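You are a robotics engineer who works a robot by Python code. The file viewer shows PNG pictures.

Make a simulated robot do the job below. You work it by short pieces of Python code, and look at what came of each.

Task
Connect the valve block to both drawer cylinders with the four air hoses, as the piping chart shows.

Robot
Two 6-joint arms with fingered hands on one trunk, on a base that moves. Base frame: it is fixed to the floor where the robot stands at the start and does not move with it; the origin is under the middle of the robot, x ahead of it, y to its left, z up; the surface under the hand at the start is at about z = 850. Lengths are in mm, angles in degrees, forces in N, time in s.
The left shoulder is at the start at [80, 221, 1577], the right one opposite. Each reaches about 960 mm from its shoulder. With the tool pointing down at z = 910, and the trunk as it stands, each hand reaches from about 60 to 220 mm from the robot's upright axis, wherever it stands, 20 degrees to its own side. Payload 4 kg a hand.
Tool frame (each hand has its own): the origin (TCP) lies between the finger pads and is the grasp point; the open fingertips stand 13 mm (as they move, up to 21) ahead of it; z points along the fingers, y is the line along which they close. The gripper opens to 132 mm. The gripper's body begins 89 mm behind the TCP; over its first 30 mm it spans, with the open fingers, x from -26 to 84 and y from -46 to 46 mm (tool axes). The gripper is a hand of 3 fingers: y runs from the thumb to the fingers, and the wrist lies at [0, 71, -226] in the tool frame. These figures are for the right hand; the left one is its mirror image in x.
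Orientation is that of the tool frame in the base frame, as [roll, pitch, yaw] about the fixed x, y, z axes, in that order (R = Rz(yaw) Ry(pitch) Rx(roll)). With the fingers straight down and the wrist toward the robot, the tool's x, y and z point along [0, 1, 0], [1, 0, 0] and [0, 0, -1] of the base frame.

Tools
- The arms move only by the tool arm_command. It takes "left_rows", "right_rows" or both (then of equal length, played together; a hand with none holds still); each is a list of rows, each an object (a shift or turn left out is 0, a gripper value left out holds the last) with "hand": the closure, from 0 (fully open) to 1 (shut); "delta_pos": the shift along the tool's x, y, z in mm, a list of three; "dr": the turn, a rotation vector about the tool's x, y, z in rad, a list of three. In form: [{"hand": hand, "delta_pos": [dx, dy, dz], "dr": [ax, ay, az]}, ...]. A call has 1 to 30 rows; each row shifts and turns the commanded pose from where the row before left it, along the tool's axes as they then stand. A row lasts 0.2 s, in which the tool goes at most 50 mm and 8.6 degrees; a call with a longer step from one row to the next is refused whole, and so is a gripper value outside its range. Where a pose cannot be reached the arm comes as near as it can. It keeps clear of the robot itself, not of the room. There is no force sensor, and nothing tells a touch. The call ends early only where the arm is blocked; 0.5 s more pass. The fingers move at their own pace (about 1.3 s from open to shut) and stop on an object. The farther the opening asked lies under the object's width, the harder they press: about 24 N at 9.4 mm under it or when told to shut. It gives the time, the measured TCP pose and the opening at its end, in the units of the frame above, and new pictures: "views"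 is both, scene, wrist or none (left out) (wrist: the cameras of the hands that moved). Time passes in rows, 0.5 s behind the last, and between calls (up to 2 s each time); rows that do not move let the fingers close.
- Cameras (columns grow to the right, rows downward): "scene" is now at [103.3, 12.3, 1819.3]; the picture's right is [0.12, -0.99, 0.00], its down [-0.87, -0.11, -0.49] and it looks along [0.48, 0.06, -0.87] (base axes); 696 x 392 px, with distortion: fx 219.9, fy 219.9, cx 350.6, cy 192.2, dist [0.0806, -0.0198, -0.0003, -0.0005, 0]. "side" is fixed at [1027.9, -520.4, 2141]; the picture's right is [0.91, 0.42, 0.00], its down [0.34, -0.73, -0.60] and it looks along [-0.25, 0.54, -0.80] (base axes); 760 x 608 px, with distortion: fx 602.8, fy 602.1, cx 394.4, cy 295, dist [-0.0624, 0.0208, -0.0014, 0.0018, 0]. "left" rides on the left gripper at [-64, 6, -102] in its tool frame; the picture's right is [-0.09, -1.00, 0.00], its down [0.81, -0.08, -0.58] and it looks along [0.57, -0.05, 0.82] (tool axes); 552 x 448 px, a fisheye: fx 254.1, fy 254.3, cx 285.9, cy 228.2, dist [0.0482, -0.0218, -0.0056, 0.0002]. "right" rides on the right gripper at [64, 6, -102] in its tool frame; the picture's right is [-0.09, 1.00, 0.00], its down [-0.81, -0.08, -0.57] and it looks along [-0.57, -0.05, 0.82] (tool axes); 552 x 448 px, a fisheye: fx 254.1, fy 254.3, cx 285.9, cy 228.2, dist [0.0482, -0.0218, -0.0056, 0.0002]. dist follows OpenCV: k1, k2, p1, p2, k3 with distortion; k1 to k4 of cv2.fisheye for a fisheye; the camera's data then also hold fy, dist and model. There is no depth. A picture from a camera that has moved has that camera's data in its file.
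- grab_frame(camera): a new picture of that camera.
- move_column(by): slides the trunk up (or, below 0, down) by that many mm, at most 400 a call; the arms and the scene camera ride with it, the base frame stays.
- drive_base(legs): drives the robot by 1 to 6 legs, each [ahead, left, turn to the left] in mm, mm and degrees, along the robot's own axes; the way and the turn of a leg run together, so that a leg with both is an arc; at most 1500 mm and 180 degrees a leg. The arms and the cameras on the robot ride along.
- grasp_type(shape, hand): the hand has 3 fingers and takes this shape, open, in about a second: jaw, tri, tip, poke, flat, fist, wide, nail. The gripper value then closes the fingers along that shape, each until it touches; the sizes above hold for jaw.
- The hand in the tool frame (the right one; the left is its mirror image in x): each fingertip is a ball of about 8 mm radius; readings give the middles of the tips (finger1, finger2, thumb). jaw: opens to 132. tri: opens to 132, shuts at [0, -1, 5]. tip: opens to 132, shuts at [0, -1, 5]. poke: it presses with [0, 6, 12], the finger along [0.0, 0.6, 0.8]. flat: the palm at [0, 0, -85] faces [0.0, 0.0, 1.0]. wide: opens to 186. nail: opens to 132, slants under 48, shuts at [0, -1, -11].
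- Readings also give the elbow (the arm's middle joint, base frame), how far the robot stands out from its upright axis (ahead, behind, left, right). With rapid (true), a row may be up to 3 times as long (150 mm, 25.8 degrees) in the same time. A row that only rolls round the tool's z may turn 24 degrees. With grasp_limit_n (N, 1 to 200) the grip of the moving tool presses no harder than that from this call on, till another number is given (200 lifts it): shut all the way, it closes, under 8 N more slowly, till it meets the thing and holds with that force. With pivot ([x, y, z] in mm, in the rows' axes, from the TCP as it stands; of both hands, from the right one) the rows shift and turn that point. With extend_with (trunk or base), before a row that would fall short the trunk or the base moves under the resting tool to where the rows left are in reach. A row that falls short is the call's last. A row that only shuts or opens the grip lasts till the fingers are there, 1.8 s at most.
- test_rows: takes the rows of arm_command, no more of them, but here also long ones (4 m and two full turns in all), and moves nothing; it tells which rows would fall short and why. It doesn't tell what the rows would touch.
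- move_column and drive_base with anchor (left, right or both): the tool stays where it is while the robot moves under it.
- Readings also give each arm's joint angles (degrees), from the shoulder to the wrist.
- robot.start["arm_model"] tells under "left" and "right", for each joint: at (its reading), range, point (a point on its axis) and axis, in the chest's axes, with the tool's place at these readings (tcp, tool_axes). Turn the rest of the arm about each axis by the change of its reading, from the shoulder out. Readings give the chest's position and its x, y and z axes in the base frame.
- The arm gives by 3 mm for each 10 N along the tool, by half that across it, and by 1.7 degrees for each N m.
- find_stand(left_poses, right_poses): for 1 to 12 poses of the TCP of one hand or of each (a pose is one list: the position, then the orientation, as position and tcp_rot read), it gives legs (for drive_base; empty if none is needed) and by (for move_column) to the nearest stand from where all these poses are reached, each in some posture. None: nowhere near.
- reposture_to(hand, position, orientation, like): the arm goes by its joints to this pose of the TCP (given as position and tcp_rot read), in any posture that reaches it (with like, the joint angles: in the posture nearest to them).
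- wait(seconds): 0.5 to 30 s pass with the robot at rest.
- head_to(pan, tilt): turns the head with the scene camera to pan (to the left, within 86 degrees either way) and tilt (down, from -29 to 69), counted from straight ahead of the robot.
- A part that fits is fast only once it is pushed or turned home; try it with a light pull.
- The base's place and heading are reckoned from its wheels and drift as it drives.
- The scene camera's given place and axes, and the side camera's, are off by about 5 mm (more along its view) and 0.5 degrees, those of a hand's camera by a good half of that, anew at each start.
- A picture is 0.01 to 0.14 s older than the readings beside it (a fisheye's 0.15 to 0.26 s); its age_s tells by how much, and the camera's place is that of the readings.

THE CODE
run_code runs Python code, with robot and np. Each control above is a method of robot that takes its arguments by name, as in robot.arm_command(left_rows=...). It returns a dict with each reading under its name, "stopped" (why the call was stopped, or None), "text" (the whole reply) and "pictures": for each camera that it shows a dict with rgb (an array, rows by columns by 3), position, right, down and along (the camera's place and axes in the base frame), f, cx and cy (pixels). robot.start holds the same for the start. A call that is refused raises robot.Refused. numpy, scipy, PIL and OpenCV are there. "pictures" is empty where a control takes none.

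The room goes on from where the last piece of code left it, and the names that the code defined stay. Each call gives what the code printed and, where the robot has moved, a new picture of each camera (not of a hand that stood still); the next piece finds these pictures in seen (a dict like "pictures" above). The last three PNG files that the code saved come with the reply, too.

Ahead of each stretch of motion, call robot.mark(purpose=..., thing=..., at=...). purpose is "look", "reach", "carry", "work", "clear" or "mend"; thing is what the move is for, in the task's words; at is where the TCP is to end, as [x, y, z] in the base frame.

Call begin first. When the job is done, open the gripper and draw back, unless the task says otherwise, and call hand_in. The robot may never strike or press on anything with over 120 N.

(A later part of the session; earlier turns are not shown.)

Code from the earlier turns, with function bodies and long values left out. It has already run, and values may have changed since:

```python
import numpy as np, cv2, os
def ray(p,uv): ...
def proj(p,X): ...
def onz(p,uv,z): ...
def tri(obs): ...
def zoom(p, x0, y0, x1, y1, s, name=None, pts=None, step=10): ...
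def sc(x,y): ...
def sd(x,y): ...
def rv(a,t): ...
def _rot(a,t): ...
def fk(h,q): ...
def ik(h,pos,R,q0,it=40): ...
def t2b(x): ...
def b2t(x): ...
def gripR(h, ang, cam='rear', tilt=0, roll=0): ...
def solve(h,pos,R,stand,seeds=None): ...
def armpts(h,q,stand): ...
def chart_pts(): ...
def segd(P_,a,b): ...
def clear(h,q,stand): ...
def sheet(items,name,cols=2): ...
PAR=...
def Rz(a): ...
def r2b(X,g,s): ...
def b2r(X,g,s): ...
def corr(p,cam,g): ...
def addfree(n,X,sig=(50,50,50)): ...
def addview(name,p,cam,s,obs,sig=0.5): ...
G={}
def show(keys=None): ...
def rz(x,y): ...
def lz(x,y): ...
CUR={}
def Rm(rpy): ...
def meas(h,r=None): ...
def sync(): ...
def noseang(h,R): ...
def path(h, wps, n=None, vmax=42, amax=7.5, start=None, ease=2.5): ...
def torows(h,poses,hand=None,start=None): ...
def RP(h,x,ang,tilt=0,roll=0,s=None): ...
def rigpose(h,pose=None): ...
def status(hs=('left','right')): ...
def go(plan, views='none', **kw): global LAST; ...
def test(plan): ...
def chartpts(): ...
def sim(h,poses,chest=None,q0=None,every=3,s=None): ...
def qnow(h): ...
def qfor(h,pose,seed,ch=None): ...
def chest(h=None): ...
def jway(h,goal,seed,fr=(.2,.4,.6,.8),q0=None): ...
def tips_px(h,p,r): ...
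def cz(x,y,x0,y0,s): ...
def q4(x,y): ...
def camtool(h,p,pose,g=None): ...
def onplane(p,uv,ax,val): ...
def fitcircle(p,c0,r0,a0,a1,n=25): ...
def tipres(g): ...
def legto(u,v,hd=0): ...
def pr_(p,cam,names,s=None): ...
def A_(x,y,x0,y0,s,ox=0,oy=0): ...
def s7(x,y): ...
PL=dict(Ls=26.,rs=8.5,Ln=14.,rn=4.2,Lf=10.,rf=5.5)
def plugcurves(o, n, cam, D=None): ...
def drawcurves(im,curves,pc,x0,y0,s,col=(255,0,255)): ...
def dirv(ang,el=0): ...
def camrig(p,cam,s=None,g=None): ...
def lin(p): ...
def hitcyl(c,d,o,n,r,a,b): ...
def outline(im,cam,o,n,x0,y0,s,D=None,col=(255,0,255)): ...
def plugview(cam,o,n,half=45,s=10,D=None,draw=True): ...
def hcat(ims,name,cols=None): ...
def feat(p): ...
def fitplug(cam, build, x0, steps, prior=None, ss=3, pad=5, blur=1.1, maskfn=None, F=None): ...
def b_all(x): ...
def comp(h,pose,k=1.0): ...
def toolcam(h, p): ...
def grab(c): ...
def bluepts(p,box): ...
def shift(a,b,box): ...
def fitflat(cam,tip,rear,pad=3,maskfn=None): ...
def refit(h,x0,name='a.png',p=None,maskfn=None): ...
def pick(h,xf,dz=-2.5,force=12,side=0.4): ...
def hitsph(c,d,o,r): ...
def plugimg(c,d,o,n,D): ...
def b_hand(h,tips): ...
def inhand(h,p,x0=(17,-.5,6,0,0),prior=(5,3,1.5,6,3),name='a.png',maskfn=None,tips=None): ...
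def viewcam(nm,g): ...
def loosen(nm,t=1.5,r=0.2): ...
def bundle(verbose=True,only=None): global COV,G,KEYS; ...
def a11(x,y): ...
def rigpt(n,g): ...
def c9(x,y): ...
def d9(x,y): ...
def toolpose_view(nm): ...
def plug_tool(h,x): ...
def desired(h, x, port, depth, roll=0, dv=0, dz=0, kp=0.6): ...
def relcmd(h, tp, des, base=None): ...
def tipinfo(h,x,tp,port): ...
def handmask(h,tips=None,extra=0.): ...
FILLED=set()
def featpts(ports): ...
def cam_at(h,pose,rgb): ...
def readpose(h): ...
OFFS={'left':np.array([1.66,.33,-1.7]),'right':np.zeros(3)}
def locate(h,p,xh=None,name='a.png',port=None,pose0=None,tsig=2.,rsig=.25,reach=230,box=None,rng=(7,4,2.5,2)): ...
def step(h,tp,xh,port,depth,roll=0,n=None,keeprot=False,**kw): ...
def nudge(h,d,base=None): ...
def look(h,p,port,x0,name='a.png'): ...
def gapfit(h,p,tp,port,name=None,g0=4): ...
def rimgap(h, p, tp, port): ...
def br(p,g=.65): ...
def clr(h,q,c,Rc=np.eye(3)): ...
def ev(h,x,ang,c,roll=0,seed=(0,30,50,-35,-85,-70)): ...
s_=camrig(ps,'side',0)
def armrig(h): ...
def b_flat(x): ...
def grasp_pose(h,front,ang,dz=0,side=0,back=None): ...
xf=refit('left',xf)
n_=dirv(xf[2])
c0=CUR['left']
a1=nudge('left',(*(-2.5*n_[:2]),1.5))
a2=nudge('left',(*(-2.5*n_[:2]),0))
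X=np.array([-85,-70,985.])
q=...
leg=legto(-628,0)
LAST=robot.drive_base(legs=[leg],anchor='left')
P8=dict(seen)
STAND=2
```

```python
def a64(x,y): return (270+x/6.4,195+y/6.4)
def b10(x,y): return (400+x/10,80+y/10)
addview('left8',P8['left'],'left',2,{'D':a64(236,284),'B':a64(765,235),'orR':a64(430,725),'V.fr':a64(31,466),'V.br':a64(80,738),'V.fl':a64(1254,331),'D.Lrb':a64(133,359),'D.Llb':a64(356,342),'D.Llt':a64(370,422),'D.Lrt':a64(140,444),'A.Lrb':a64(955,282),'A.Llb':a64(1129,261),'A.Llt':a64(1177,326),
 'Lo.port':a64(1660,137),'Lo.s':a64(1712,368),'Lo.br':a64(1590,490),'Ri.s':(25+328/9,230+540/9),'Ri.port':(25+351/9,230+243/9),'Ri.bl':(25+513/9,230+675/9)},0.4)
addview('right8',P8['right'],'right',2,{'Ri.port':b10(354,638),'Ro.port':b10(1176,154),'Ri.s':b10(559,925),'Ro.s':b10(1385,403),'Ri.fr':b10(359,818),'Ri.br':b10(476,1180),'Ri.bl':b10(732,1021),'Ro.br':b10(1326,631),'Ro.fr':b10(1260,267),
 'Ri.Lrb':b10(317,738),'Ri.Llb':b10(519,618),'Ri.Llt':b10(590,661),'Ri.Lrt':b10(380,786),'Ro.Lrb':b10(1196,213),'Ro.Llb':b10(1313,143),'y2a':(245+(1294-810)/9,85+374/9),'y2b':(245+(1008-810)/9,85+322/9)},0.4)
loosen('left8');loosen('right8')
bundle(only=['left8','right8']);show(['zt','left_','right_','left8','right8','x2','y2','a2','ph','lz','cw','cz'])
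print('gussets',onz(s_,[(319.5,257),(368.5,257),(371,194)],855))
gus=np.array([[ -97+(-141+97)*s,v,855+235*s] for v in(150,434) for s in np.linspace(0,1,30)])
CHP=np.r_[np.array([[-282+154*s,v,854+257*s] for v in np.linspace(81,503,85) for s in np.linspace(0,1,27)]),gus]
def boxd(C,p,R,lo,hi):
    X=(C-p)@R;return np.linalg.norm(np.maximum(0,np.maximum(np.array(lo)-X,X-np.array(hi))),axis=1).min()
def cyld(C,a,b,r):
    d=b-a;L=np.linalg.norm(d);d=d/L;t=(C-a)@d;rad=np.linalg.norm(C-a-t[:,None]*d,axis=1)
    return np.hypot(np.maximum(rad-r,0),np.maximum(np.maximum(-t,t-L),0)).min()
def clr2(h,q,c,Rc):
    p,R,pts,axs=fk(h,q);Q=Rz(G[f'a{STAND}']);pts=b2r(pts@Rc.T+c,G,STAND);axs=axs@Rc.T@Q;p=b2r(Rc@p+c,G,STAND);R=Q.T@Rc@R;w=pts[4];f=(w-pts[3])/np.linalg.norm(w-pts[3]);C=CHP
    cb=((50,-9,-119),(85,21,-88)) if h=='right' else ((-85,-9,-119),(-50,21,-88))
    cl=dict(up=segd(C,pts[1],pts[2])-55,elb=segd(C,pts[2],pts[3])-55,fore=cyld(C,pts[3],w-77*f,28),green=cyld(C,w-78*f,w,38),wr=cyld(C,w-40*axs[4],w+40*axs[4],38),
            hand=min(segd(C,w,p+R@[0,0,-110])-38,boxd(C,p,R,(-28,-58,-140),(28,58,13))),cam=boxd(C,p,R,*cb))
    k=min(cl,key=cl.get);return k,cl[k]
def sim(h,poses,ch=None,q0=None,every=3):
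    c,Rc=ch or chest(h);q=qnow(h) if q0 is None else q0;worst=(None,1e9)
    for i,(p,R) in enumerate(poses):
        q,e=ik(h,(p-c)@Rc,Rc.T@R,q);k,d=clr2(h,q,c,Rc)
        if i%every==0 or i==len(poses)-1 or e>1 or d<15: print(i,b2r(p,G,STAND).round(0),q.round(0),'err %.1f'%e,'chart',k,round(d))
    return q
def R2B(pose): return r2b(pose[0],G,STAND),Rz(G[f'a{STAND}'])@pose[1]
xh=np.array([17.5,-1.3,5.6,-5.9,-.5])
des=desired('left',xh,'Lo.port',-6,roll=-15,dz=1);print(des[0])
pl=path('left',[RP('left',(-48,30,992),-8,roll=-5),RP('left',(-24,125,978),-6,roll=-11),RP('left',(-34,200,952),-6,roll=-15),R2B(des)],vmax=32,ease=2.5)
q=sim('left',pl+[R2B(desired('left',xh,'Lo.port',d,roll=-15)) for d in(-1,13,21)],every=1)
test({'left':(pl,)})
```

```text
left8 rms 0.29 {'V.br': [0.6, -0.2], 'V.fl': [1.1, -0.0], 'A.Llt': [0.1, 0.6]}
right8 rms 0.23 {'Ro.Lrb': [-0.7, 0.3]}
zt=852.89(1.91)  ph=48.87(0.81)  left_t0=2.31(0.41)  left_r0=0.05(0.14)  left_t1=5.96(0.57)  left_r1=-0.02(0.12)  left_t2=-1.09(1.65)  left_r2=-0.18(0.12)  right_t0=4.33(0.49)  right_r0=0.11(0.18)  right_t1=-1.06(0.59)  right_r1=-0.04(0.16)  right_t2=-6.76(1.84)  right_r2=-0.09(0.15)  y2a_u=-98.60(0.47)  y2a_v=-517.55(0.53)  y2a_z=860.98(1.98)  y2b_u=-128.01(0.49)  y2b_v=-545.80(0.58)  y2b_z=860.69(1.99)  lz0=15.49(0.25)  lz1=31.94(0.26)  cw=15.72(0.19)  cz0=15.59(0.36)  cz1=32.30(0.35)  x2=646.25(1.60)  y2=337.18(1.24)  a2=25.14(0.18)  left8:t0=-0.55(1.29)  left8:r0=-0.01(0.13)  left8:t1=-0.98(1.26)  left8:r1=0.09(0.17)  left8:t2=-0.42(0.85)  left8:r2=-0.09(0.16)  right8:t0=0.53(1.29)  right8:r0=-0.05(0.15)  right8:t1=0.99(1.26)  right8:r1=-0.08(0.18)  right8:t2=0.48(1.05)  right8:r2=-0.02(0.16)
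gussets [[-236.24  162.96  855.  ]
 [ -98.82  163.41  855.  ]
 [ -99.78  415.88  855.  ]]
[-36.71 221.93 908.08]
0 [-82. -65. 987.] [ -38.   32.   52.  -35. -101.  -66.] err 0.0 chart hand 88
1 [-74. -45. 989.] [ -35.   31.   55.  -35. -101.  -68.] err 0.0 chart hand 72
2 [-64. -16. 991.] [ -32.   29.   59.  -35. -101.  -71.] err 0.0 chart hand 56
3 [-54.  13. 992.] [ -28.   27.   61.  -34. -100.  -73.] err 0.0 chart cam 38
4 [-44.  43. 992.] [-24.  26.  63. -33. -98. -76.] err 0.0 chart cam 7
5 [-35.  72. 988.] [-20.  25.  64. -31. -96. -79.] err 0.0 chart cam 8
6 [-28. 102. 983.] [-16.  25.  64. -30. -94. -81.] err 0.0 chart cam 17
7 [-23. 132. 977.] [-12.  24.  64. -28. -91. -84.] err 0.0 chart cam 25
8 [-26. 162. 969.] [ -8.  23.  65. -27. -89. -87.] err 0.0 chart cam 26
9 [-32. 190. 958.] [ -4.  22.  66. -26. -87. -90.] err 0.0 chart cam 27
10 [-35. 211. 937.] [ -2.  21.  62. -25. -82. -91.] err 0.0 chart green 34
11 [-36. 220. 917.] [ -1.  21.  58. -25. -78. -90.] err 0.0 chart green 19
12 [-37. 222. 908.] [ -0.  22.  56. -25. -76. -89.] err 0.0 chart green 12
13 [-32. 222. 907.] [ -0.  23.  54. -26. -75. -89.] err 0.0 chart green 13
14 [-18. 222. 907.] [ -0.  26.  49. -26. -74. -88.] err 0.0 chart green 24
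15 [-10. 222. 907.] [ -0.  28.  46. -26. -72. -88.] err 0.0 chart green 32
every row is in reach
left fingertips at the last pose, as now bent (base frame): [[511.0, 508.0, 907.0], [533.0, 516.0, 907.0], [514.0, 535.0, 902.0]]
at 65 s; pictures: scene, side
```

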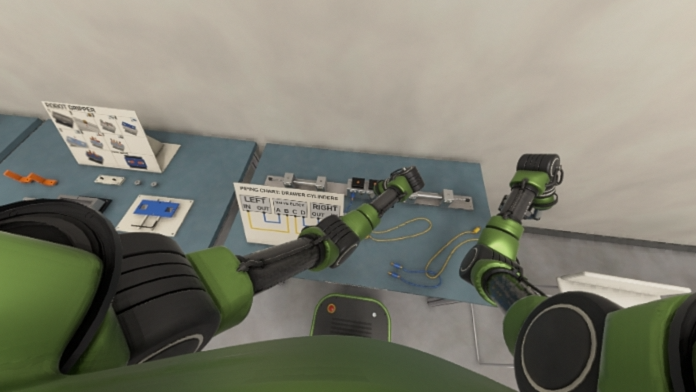

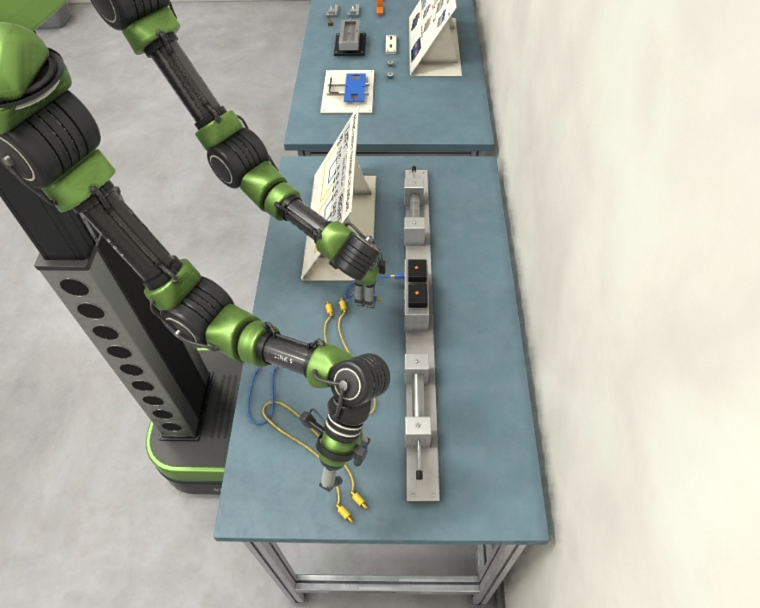

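```python
print('gusset edges',onplane(s_,[(368.5,257),(360,239.5),(349.3,218)],1,163),onplane(s_,[(371,194),(355.5,160)],1,416))
gus=np.array([[ -98+(-144+98)*s,v+dv,855+225*s] for v in(163,416) for dv in(-2,2) for s in np.linspace(0,1,40)])
CHP=np.r_[np.array([[-282+154*s,v,854+257*s] for v in np.linspace(81,503,85) for s in np.linspace(0,1,27)]),gus]
def desired(h,x,port,depth,roll=0,dv=0,dz=0,kp=0.6,down=0):
    o,n=plug_tool(h,x);xx=np.array(x[:5],float);xx[4]*=kp;_,n2=plug_tool(h,xx)
    R0=gripR(h,0,'rear',0,roll);a=R0@n2;ax=np.cross(a,[1,0,0]);s=np.linalg.norm(ax)
    R=rv([0,1,0],np.radians(down))@(rv(ax,np.arcsin(s)) if s>1e-6 else np.eye(3))@R0
    tip=rigpt(port,G)+[depth,dv,dz]
    return tip-R@(o+PL['Ln']*n),R
print(gripR('left',0,'rear',-4,0)@[0,0,-226])
des=desired('left',xh,'Lo.port',-6,roll=-15,dz=1,down=4);print(des[0])
pl=path('left',[RP('left',(-36,15,990),-8,tilt=-3,roll=-5),RP('left',(-22,120,978),-6,tilt=-4,roll=-11),RP('left',(-34,198,954),-6,tilt=-4,roll=-15),R2B(des)],vmax=32,ease=2.5)
q=sim('left',pl+[R2B(desired('left',xh,'Lo.port',d,roll=-15,down=dn)) for d,dn in((-1,2),(5,1),(13,0),(21,0))],every=1)
test({'left':(pl,)})
```

```text
gusset edges [[ -98.79  163.    855.49]
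 [-118.99  163.    928.21]
 [-142.7   163.   1011.08]] [[ -99.79  416.    854.89]
 [-139.89  416.    988.77]]
[ 15.76   0.   225.45]
[-36.27 221.93 910.21]
0 [-80. -66. 987.] [ -38.   33.   51.  -35. -101.  -65.] err 0.0 chart hand 90
1 [-68. -48. 988.] [ -35.   33.   51.  -35. -101.  -68.] err 0.0 chart hand 78
2 [-53. -21. 990.] [ -31.   32.   52.  -34. -100.  -70.] err 0.0 chart hand 70
3 [-40.   7. 990.] [-27.  33.  52. -33. -98. -73.] err 0.0 chart cam 45
4 [-28.  37. 989.] [-23.  32.  53. -32. -97. -76.] err 0.0 chart cam 28
5 [-24.  67. 986.] [-19.  31.  55. -30. -96. -79.] err 0.0 chart cam 28
6 [-22.  98. 982.] [-16.  29.  57. -29. -94. -83.] err 0.0 chart cam 29
7 [-22. 129. 976.] [-12.  28.  59. -28. -93. -86.] err 0.0 chart cam 31
8 [-26. 159. 970.] [ -8.  26.  60. -27. -91. -89.] err 0.0 chart cam 30
9 [-32. 188. 960.] [ -4.  24.  61. -26. -88. -92.] err 0.0 chart cam 31
10 [-35. 210. 939.] [ -2.  24.  58. -25. -84. -93.] err 0.0 chart cam 38
11 [-36. 219. 919.] [ -1.  25.  54. -25. -80. -91.] err 0.0 chart green 29
12 [-36. 222. 910.] [ -0.  25.  51. -25. -78. -90.] err 0.0 chart green 24
13 [-32. 222. 908.] [ -0.  25.  52. -25. -76. -90.] err 0.0 chart green 20
14 [-26. 222. 908.] [ -0.  25.  51. -26. -75. -89.] err 0.0 chart green 21
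15 [-18. 222. 907.] [ -0.  26.  49. -26. -74. -88.] err 0.0 chart green 24
16 [-10. 222. 907.] [ -0.  28.  46. -26. -72. -88.] err 0.0 chart green 32
every row is in reach
left fingertips at the last pose, as now bent (base frame): [[511.0, 508.0, 910.0], [534.0, 516.0, 909.0], [514.0, 535.0, 903.0]]
at 65 s; pictures: scene, side
```

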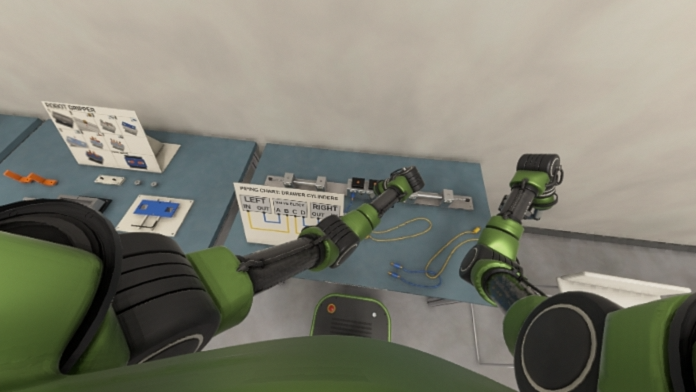

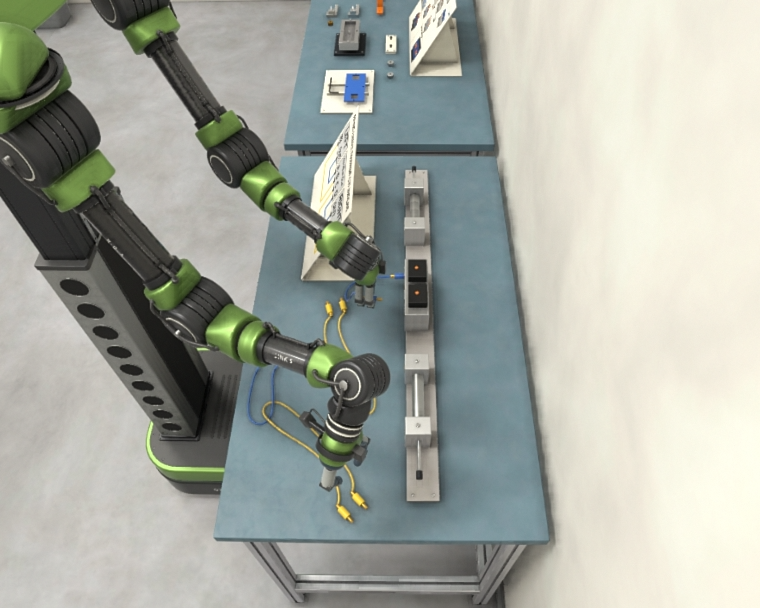

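```python
gus=np.array([[ -99+(-150+99)*s,v+dv,855+175*s] for v in(163,416) for dv in(-2,2) for s in np.linspace(0,1,40)])
CHP=np.r_[np.array([[-282+154*s,v,854+257*s] for v in np.linspace(81,503,85) for s in np.linspace(0,1,27)]),gus]
des=desired('left',xh,'Lo.port',-7,roll=-15,dz=1,down=4)
pl=path('left',[RP('left',(-36,15,990),-8,tilt=-3,roll=-5),RP('left',(-22,120,978),-6,tilt=-4,roll=-11),RP('left',(-37,198,954),-6,tilt=-4,roll=-15),R2B(des)],vmax=30,ease=2.5)
r=go({'left':(pl,)})
FILLED.add('A');OFFS['left']=np.array([0.,0,0])
def prelook(h,port,x0,p=None,name='a.png'):
    p=p or grab(h)
    x_=inhand(h,p,x0=(x0[0],x0[1],5.6,x0[3],0),prior=(5,3,.25,6,.5),name=None)
    tp=locate(h,p,x_,port=port,name=name);print('tool',tp[0],'read',readpose(h)[0]);tipinfo(h,x_,tp,port);return x_,tp
xh,tp=prelook('left','Lo.port',xh)
```

```text
t 68.0 stopped None base [76.2, 66.8, 24.9] chest [83.9, 69.3, 1584.6]
left rig [-36.65 222.13 909.9 ] -6.04 [ -4.28 -14.75] err [ 0.47  0.44 -0.31] [0.02, 0.07, -0.26] w 12.2 [[-11.5, 11.5, 3.6], [12.6, 12.1, 4.0], [-0.4, -13.3, 3.0]] [-0.5, 25.1, 0.0, 51.9, -25.3, -78.3, -90.5]
in hand [ 17.8   -1.29   5.68  -6.14  -1.22  12.34  13.33 -13.7 ] [0.1  0.04 0.13 0.11 0.24 0.06 0.18 0.11]
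locate: n 108 med err 0.25 shift [ 2.81 -0.27 -0.54 -0.05  0.28 -0.1  -0.04] sig [0.1  0.13 0.25] {'A': 18, 'B': 23, 'Lo.port': 34, 'Li.port': 33}
tool [-33.84 221.86 909.36] read [-36.65 222.13 909.9 ]
tip - port [-3.33 -0.23  0.03] plug yaw 0.1 up -3.5 front finger u -15.5
at 68 s; pictures: scene, left, side, a.png
```

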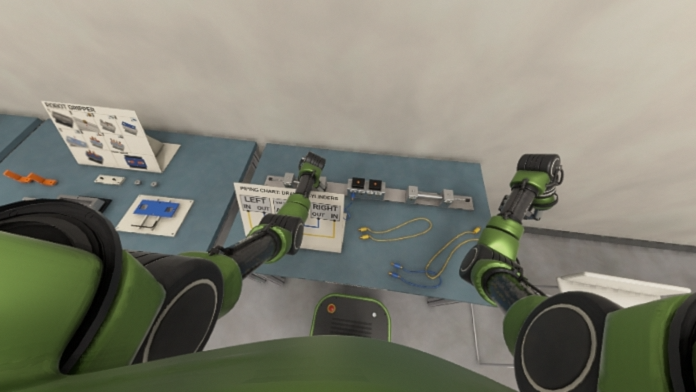

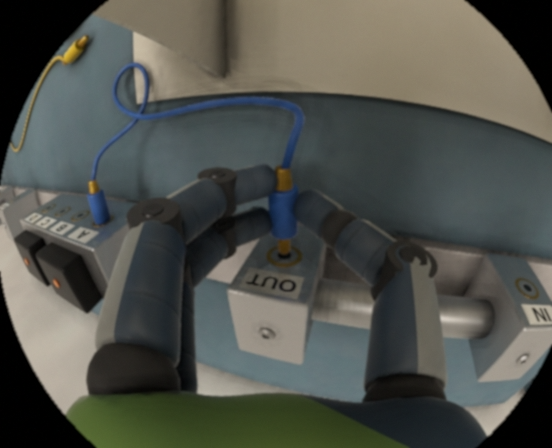

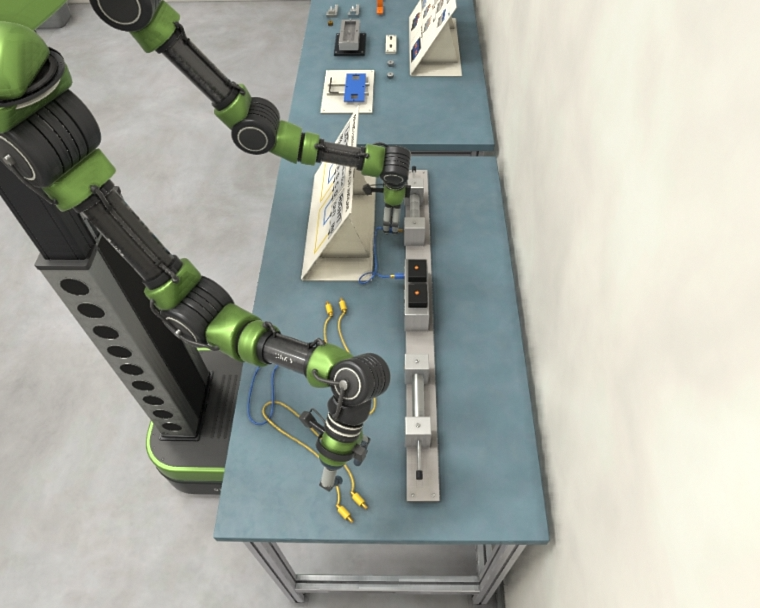

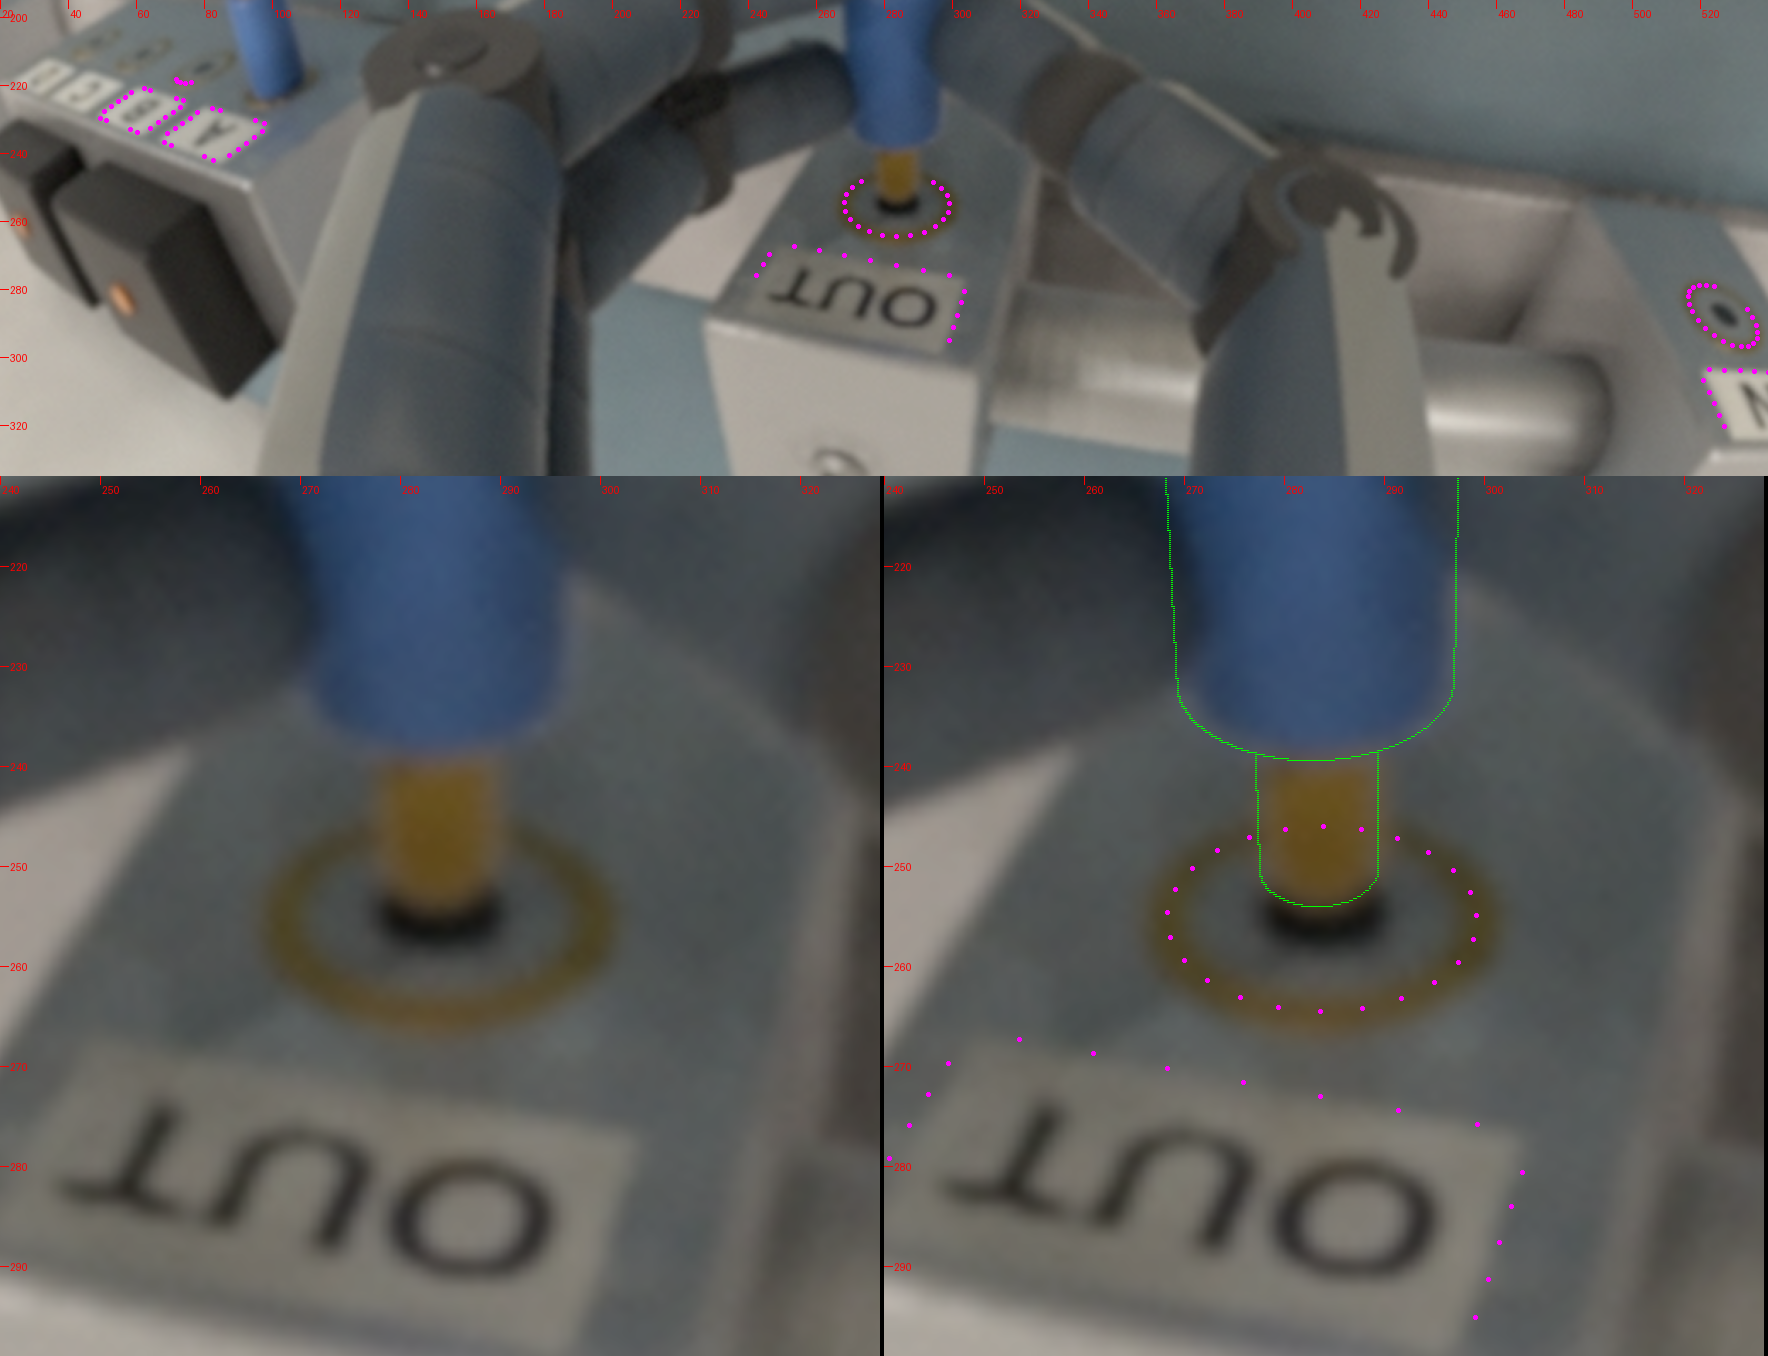

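```python
robot.mark(purpose='work',thing='blue air hose into LEFT OUT',at=[float(x) for x in relcmd('left',tp,desired('left',xh,'Lo.port',13,-15))[0]])
w=[relcmd('left',tp,desired('left',xh,'Lo.port',d,-15,down=dn)) for d,dn in((-1,2.6),(1.5,2),(4,1.5),(6,1.2))]
r=go({'left':(w,)})
def midlook(h,port,x0,name='a.png'):
    p=grab(h);c=toolcam(h,p);pv=proj(c,plug_tool(h,x0)[0]+[0,0,-7.5])[1]
    x_=inhand(h,p,x0=(x0[0],x0[1],5.6,x0[3],0),prior=(5,2,.15,4,.3),name=None,maskfn=lambda x,y:y<pv+1.5)
    tp=locate(h,p,x_,port=port,name=name);print('tool',tp[0],'read',readpose(h)[0],'rim',round(rimgap(h,p,tp,port),1));tipinfo(h,x_,tp,port);return x_,tp
xh,tp=midlook('left','Lo.port',xh)
```

```text
t 69.1 stopped None base [76.2, 66.8, 24.9] chest [83.4, 68.0, 1584.8]
left rig [-29.01 224.29 907.9 ] -6.04 [ -1.77 -14.92] err [-1.59  1.62 -0.8 ] [-0.2, 0.15, -0.29] w 12.0 [[-11.5, 11.5, 3.6], [12.6, 12.1, 4.0], [-0.4, -13.3, 3.0]] [-0.4, 24.5, 0.0, 52.4, -25.5, -75.8, -89.5]
in hand [ 17.53   0.13   5.68  -2.86   0.17  12.53  13.1  -13.38] [0.1  0.08 0.12 0.19 0.23 0.08 0.17 0.14]
locate: n 108 med err 0.25 shift [ 0.89 -0.92 -1.93  0.03  0.27 -0.08 -0.03] sig [0.1  0.13 0.21] {'A': 18, 'B': 24, 'Lo.port': 31, 'Li.port': 35}
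tool [-28.12 223.37 905.97] read [-29.01 224.29 907.9 ] rim 10.8
tip - port [ 2.26 -0.87 -1.7 ] plug yaw -3.4 up -1.4 front finger u -9.7
at 69 s; pictures: scene, left, side, a.png
```

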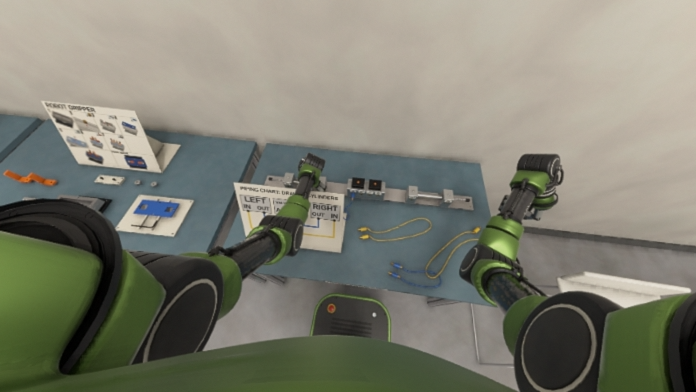

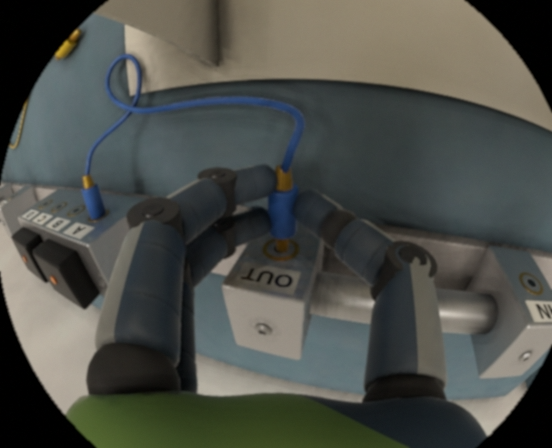

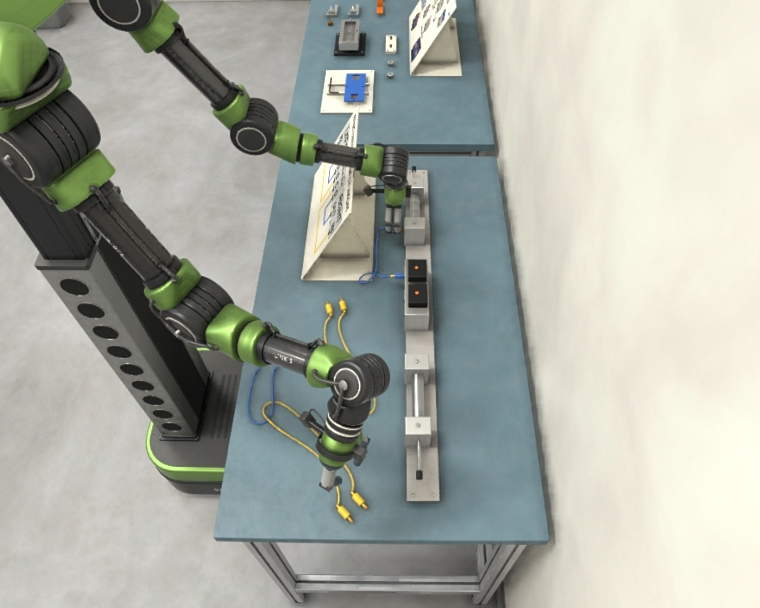

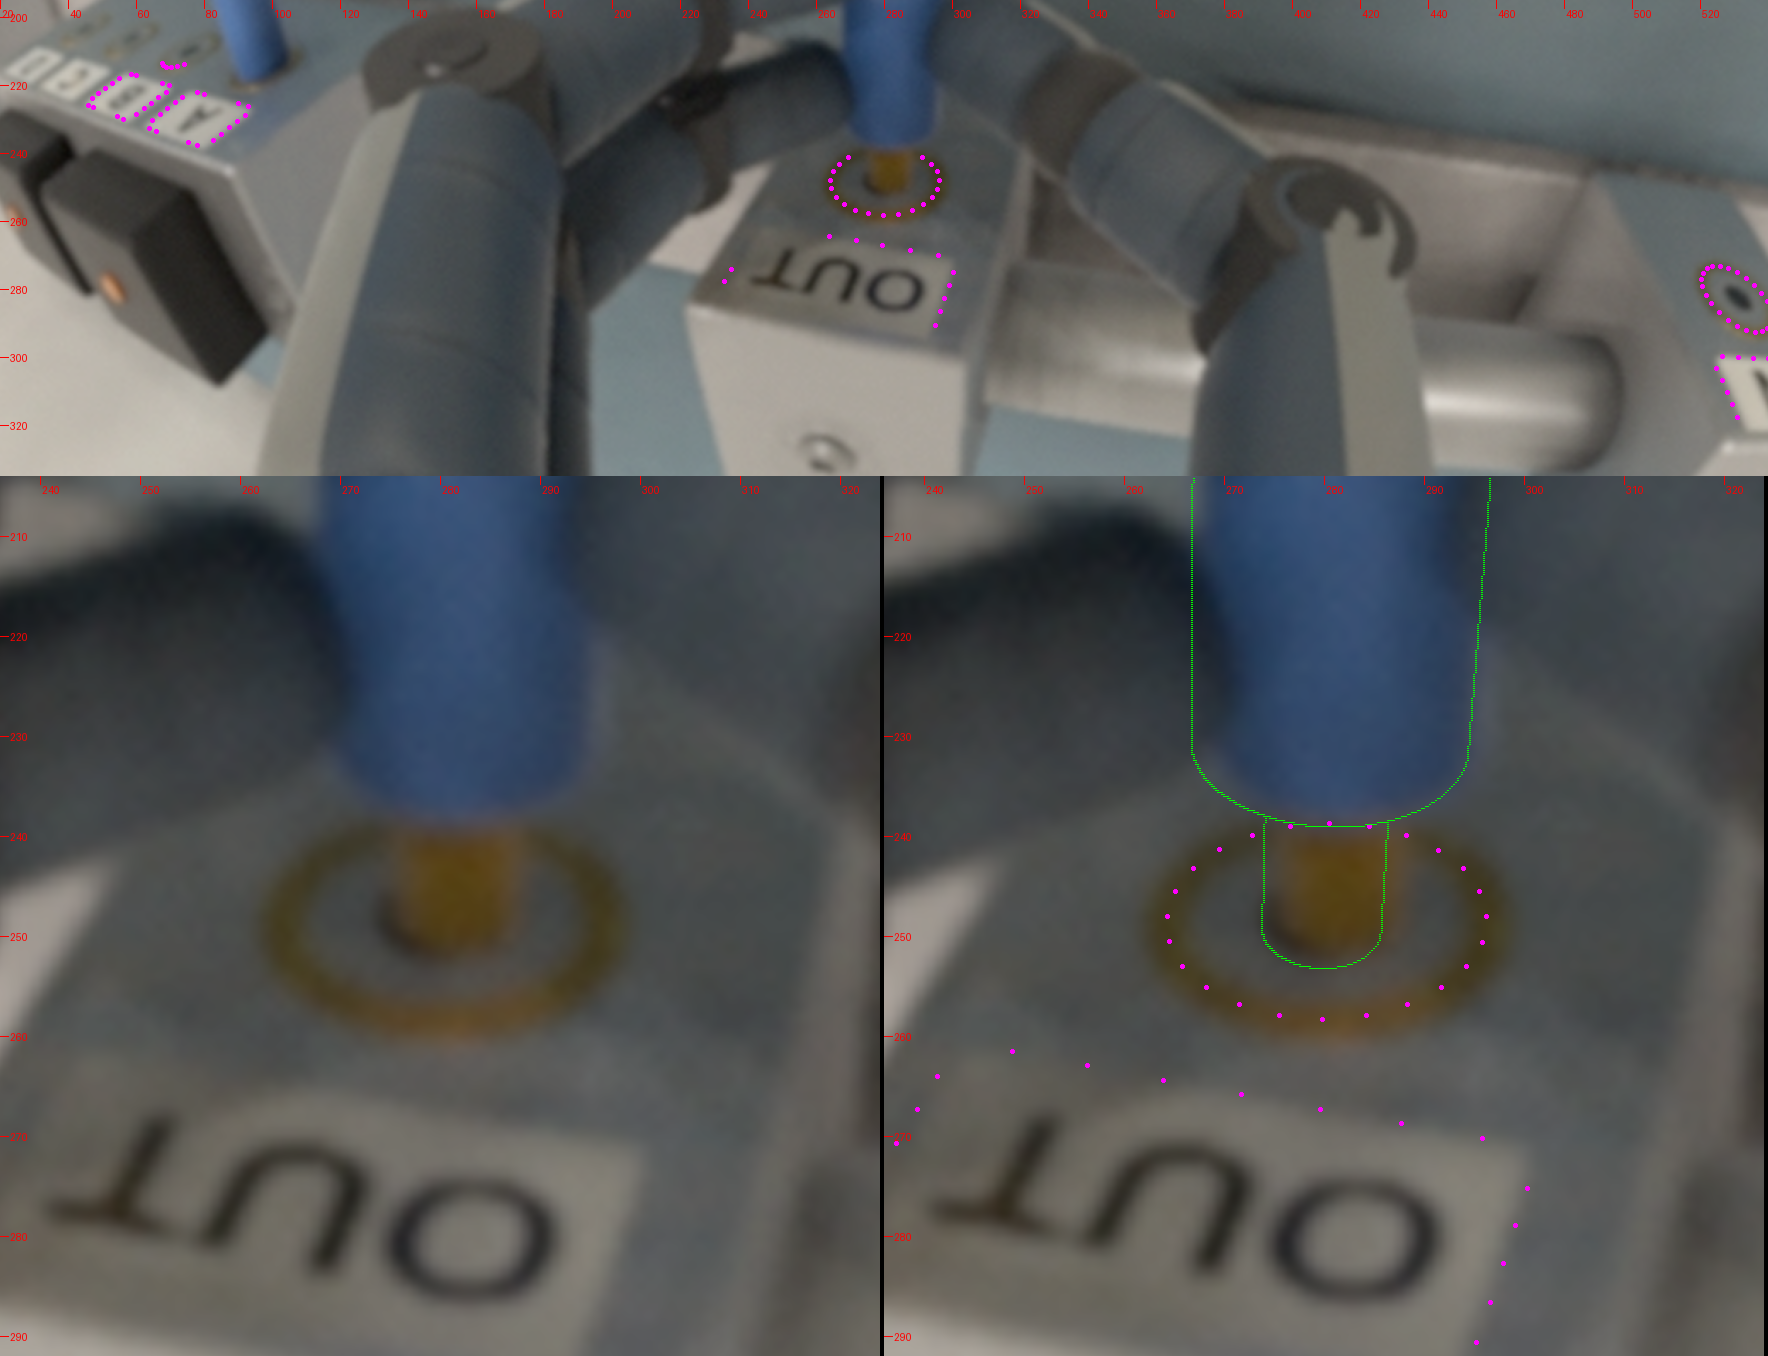

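```python
a1=nudge('left',(0,-1.6,1.1));a2=nudge('left',(1.5,-1.8,1.2));a3=nudge('left',(3,-1.8,1.2))
r=go({'left':([a1,a2,a3],)})
xh,tp=midlook('left','Lo.port',xh)
```

```text
t 69.9 stopped None base [76.1, 66.8, 25.0] chest [83.0, 70.1, 1584.7]
left rig [-27.98 222.48 909.2 ] -5.94 [ -1.84 -14.91] err [-3.37  0.77 -0.7 ] [-0.23, 0.25, -0.19] w 12.0 [[-11.5, 11.5, 3.6], [12.6, 12.1, 4.0], [-0.4, -13.3, 3.0]] [-0.6, 25.1, 0.0, 51.6, -25.6, -75.8, -89.2]
in hand [ 17.33  -0.26   5.71  -4.11   0.45  12.49  12.72 -13.38] [0.09 0.1  0.12 0.22 0.23 0.08 0.2  0.14]
locate: n 106 med err 0.25 shift [ 1.8  -0.33 -1.84  0.14  0.12 -0.18 -0.06] sig [0.1  0.13 0.18] {'A': 18, 'B': 27, 'Lo.port': 26, 'Li.port': 35}
tool [-26.19 222.15 907.36] read [-27.98 222.48 909.2 ] rim -4.8
tip - port [ 4.06 -1.42 -0.56] plug yaw -2.3 up -1.9 front finger u -7.8
at 70 s; pictures: scene, side, a.png
```

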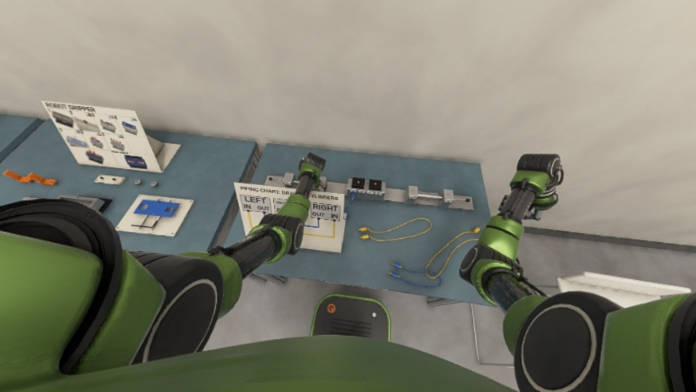

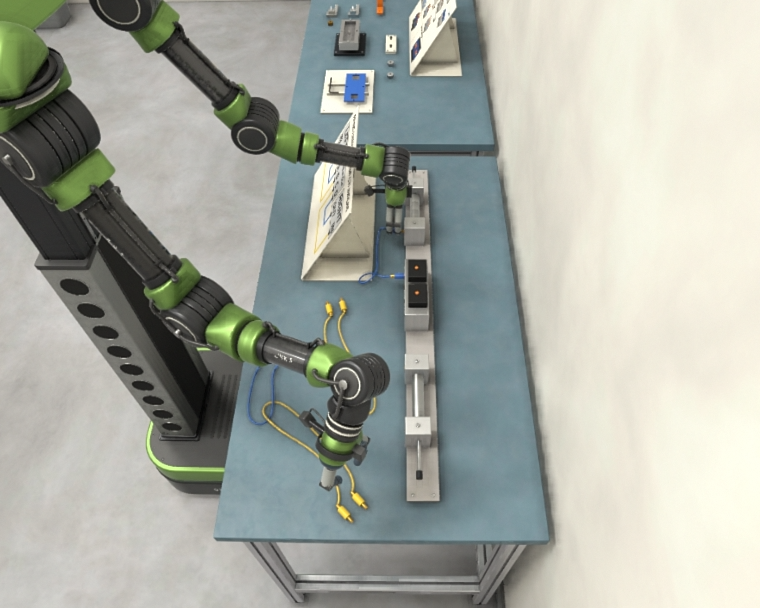

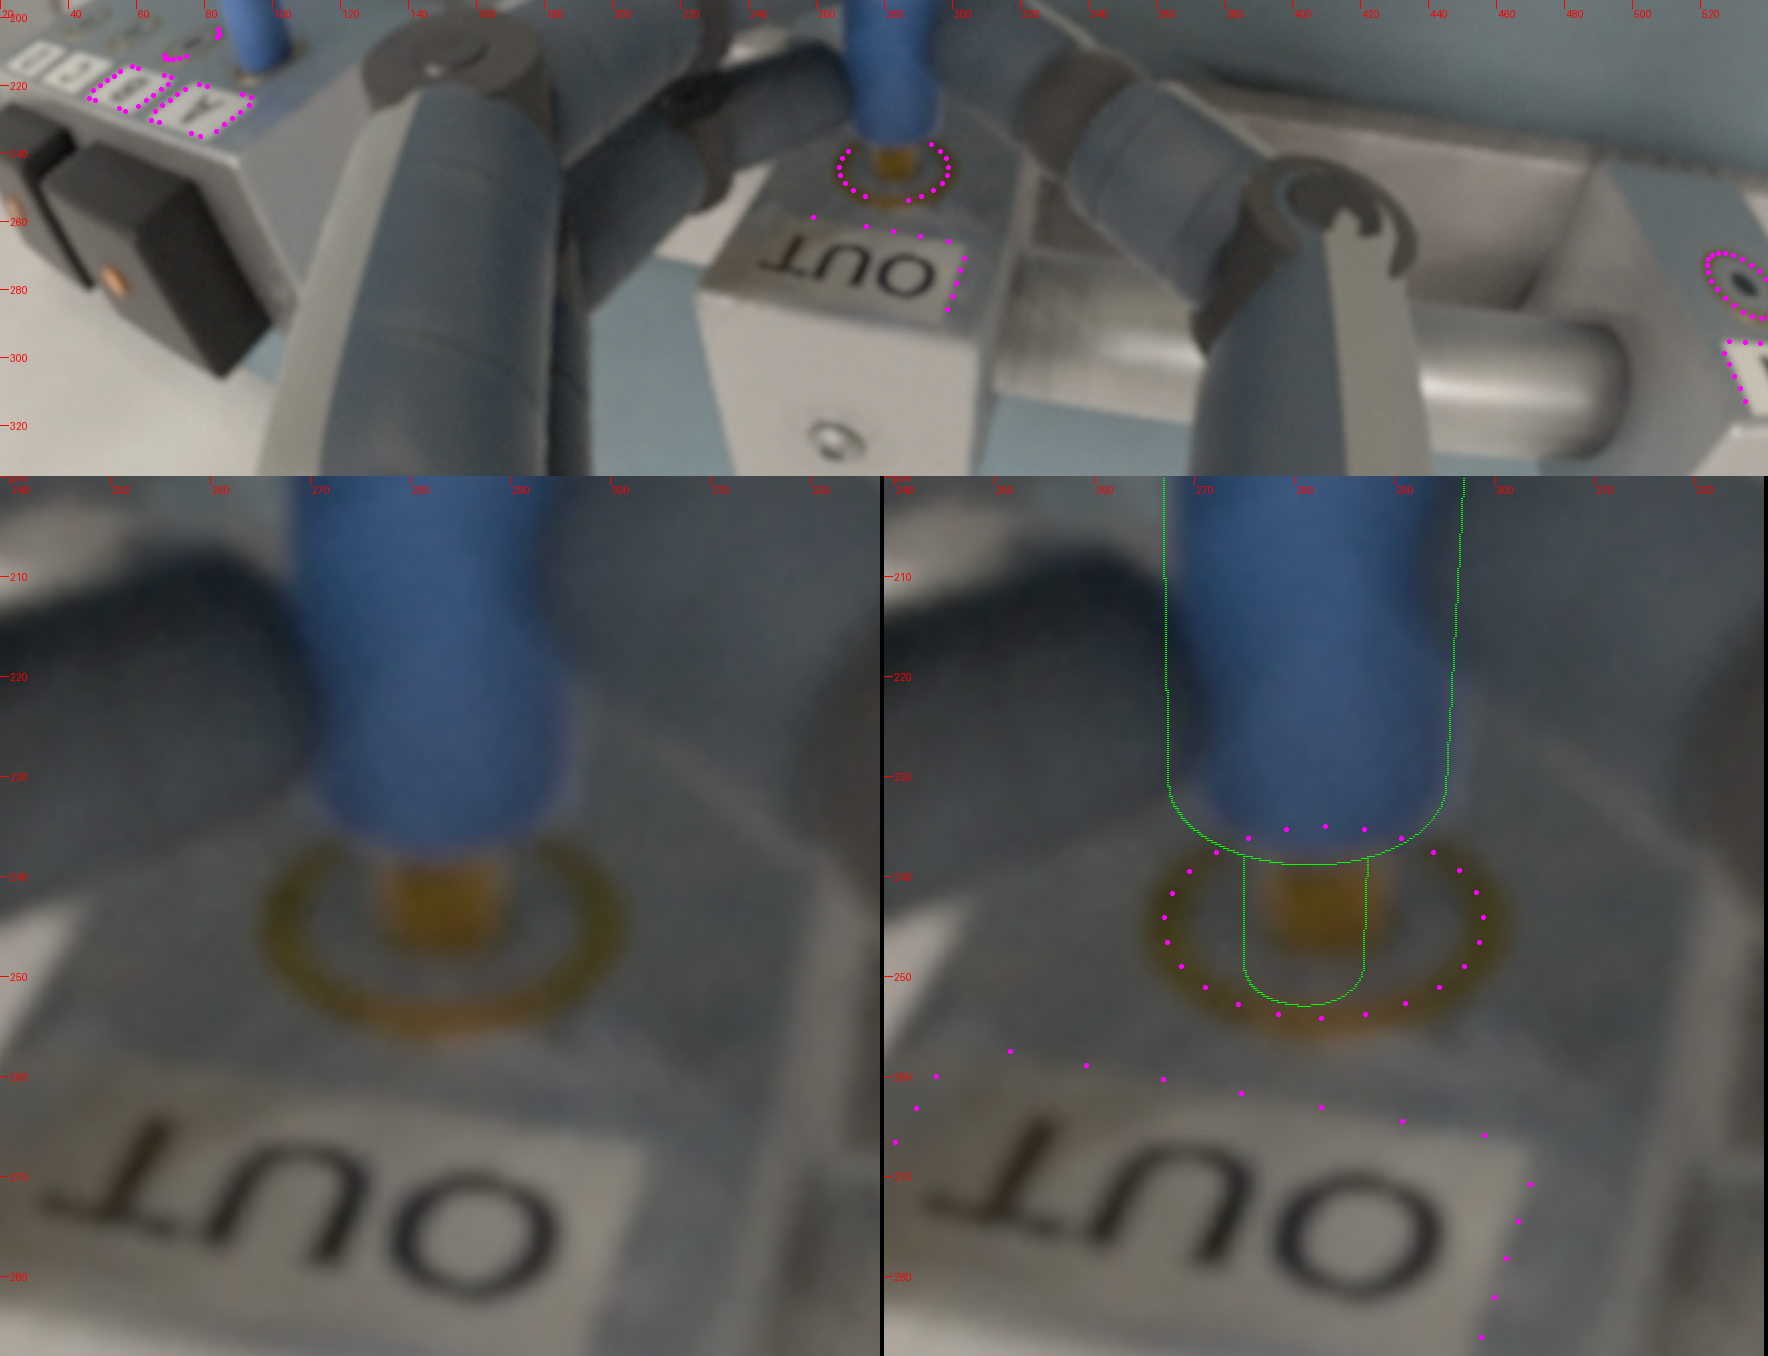

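```python
def pivot_rot(h,pose,xh,rot_rig,along=0):
    # turn the pose about the sleeve's front
    p,R=pose;o,n=plug_tool(h,xh);c=p+R@(o+along*n);Q=Rz(G[f'a{STAND}']);Rr=Q@rot_rig@Q.T
    return c+Rr@(p-c),Rr@R
e=pivot_rot('left',nudge('left',(14.5,0,0)),xh,rv([0,1,0],np.radians(-1.7)),8)
pl=path('left',[e],n=5,ease=1.2)
r=go({'left':([CUR['left']]+pl+[pl[-1]],1.0)},grasp_limit_n=22)
xh,tp=midlook('left','Lo.port',xh)
```

```text
t 71.6 stopped None base [76.1, 66.8, 25.0] chest [81.6, 67.6, 1584.8]
left rig [-16.72 222.72 906.2 ] -5.84 [ -0.25 -14.78] err [-6.25 -0.32 -2.95] [-0.14, 0.38, -0.08] w 12.0 [[-11.5, 11.5, 3.6], [12.6, 12.1, 4.0], [0.3, -11.9, 2.7]] [-0.6, 26.5, 0.0, 48.7, -26.0, -73.3, -87.9]
in hand [ 16.78   0.56   5.67  -3.63  -0.01  12.61  12.29 -12.  ] [0.08 0.08 0.11 0.19 0.23 0.08 0.18 0.11]
locate: n 85 med err 0.32 shift [ 1.56 -0.49 -0.7  -0.07  0.41 -0.28  0.03] sig [0.12 0.16 0.21] {'A': 18, 'B': 24, 'Lo.port': 14, 'Li.port': 29}
tool [-15.15 222.23 905.5 ] read [-16.72 222.72 906.2 ] rim 7.7
tip - port [14.59 -2.15 -1.34] plug yaw -2.6 up -0.0 front finger u 3.3
at 72 s; pictures: scene, left, side, a.png
```

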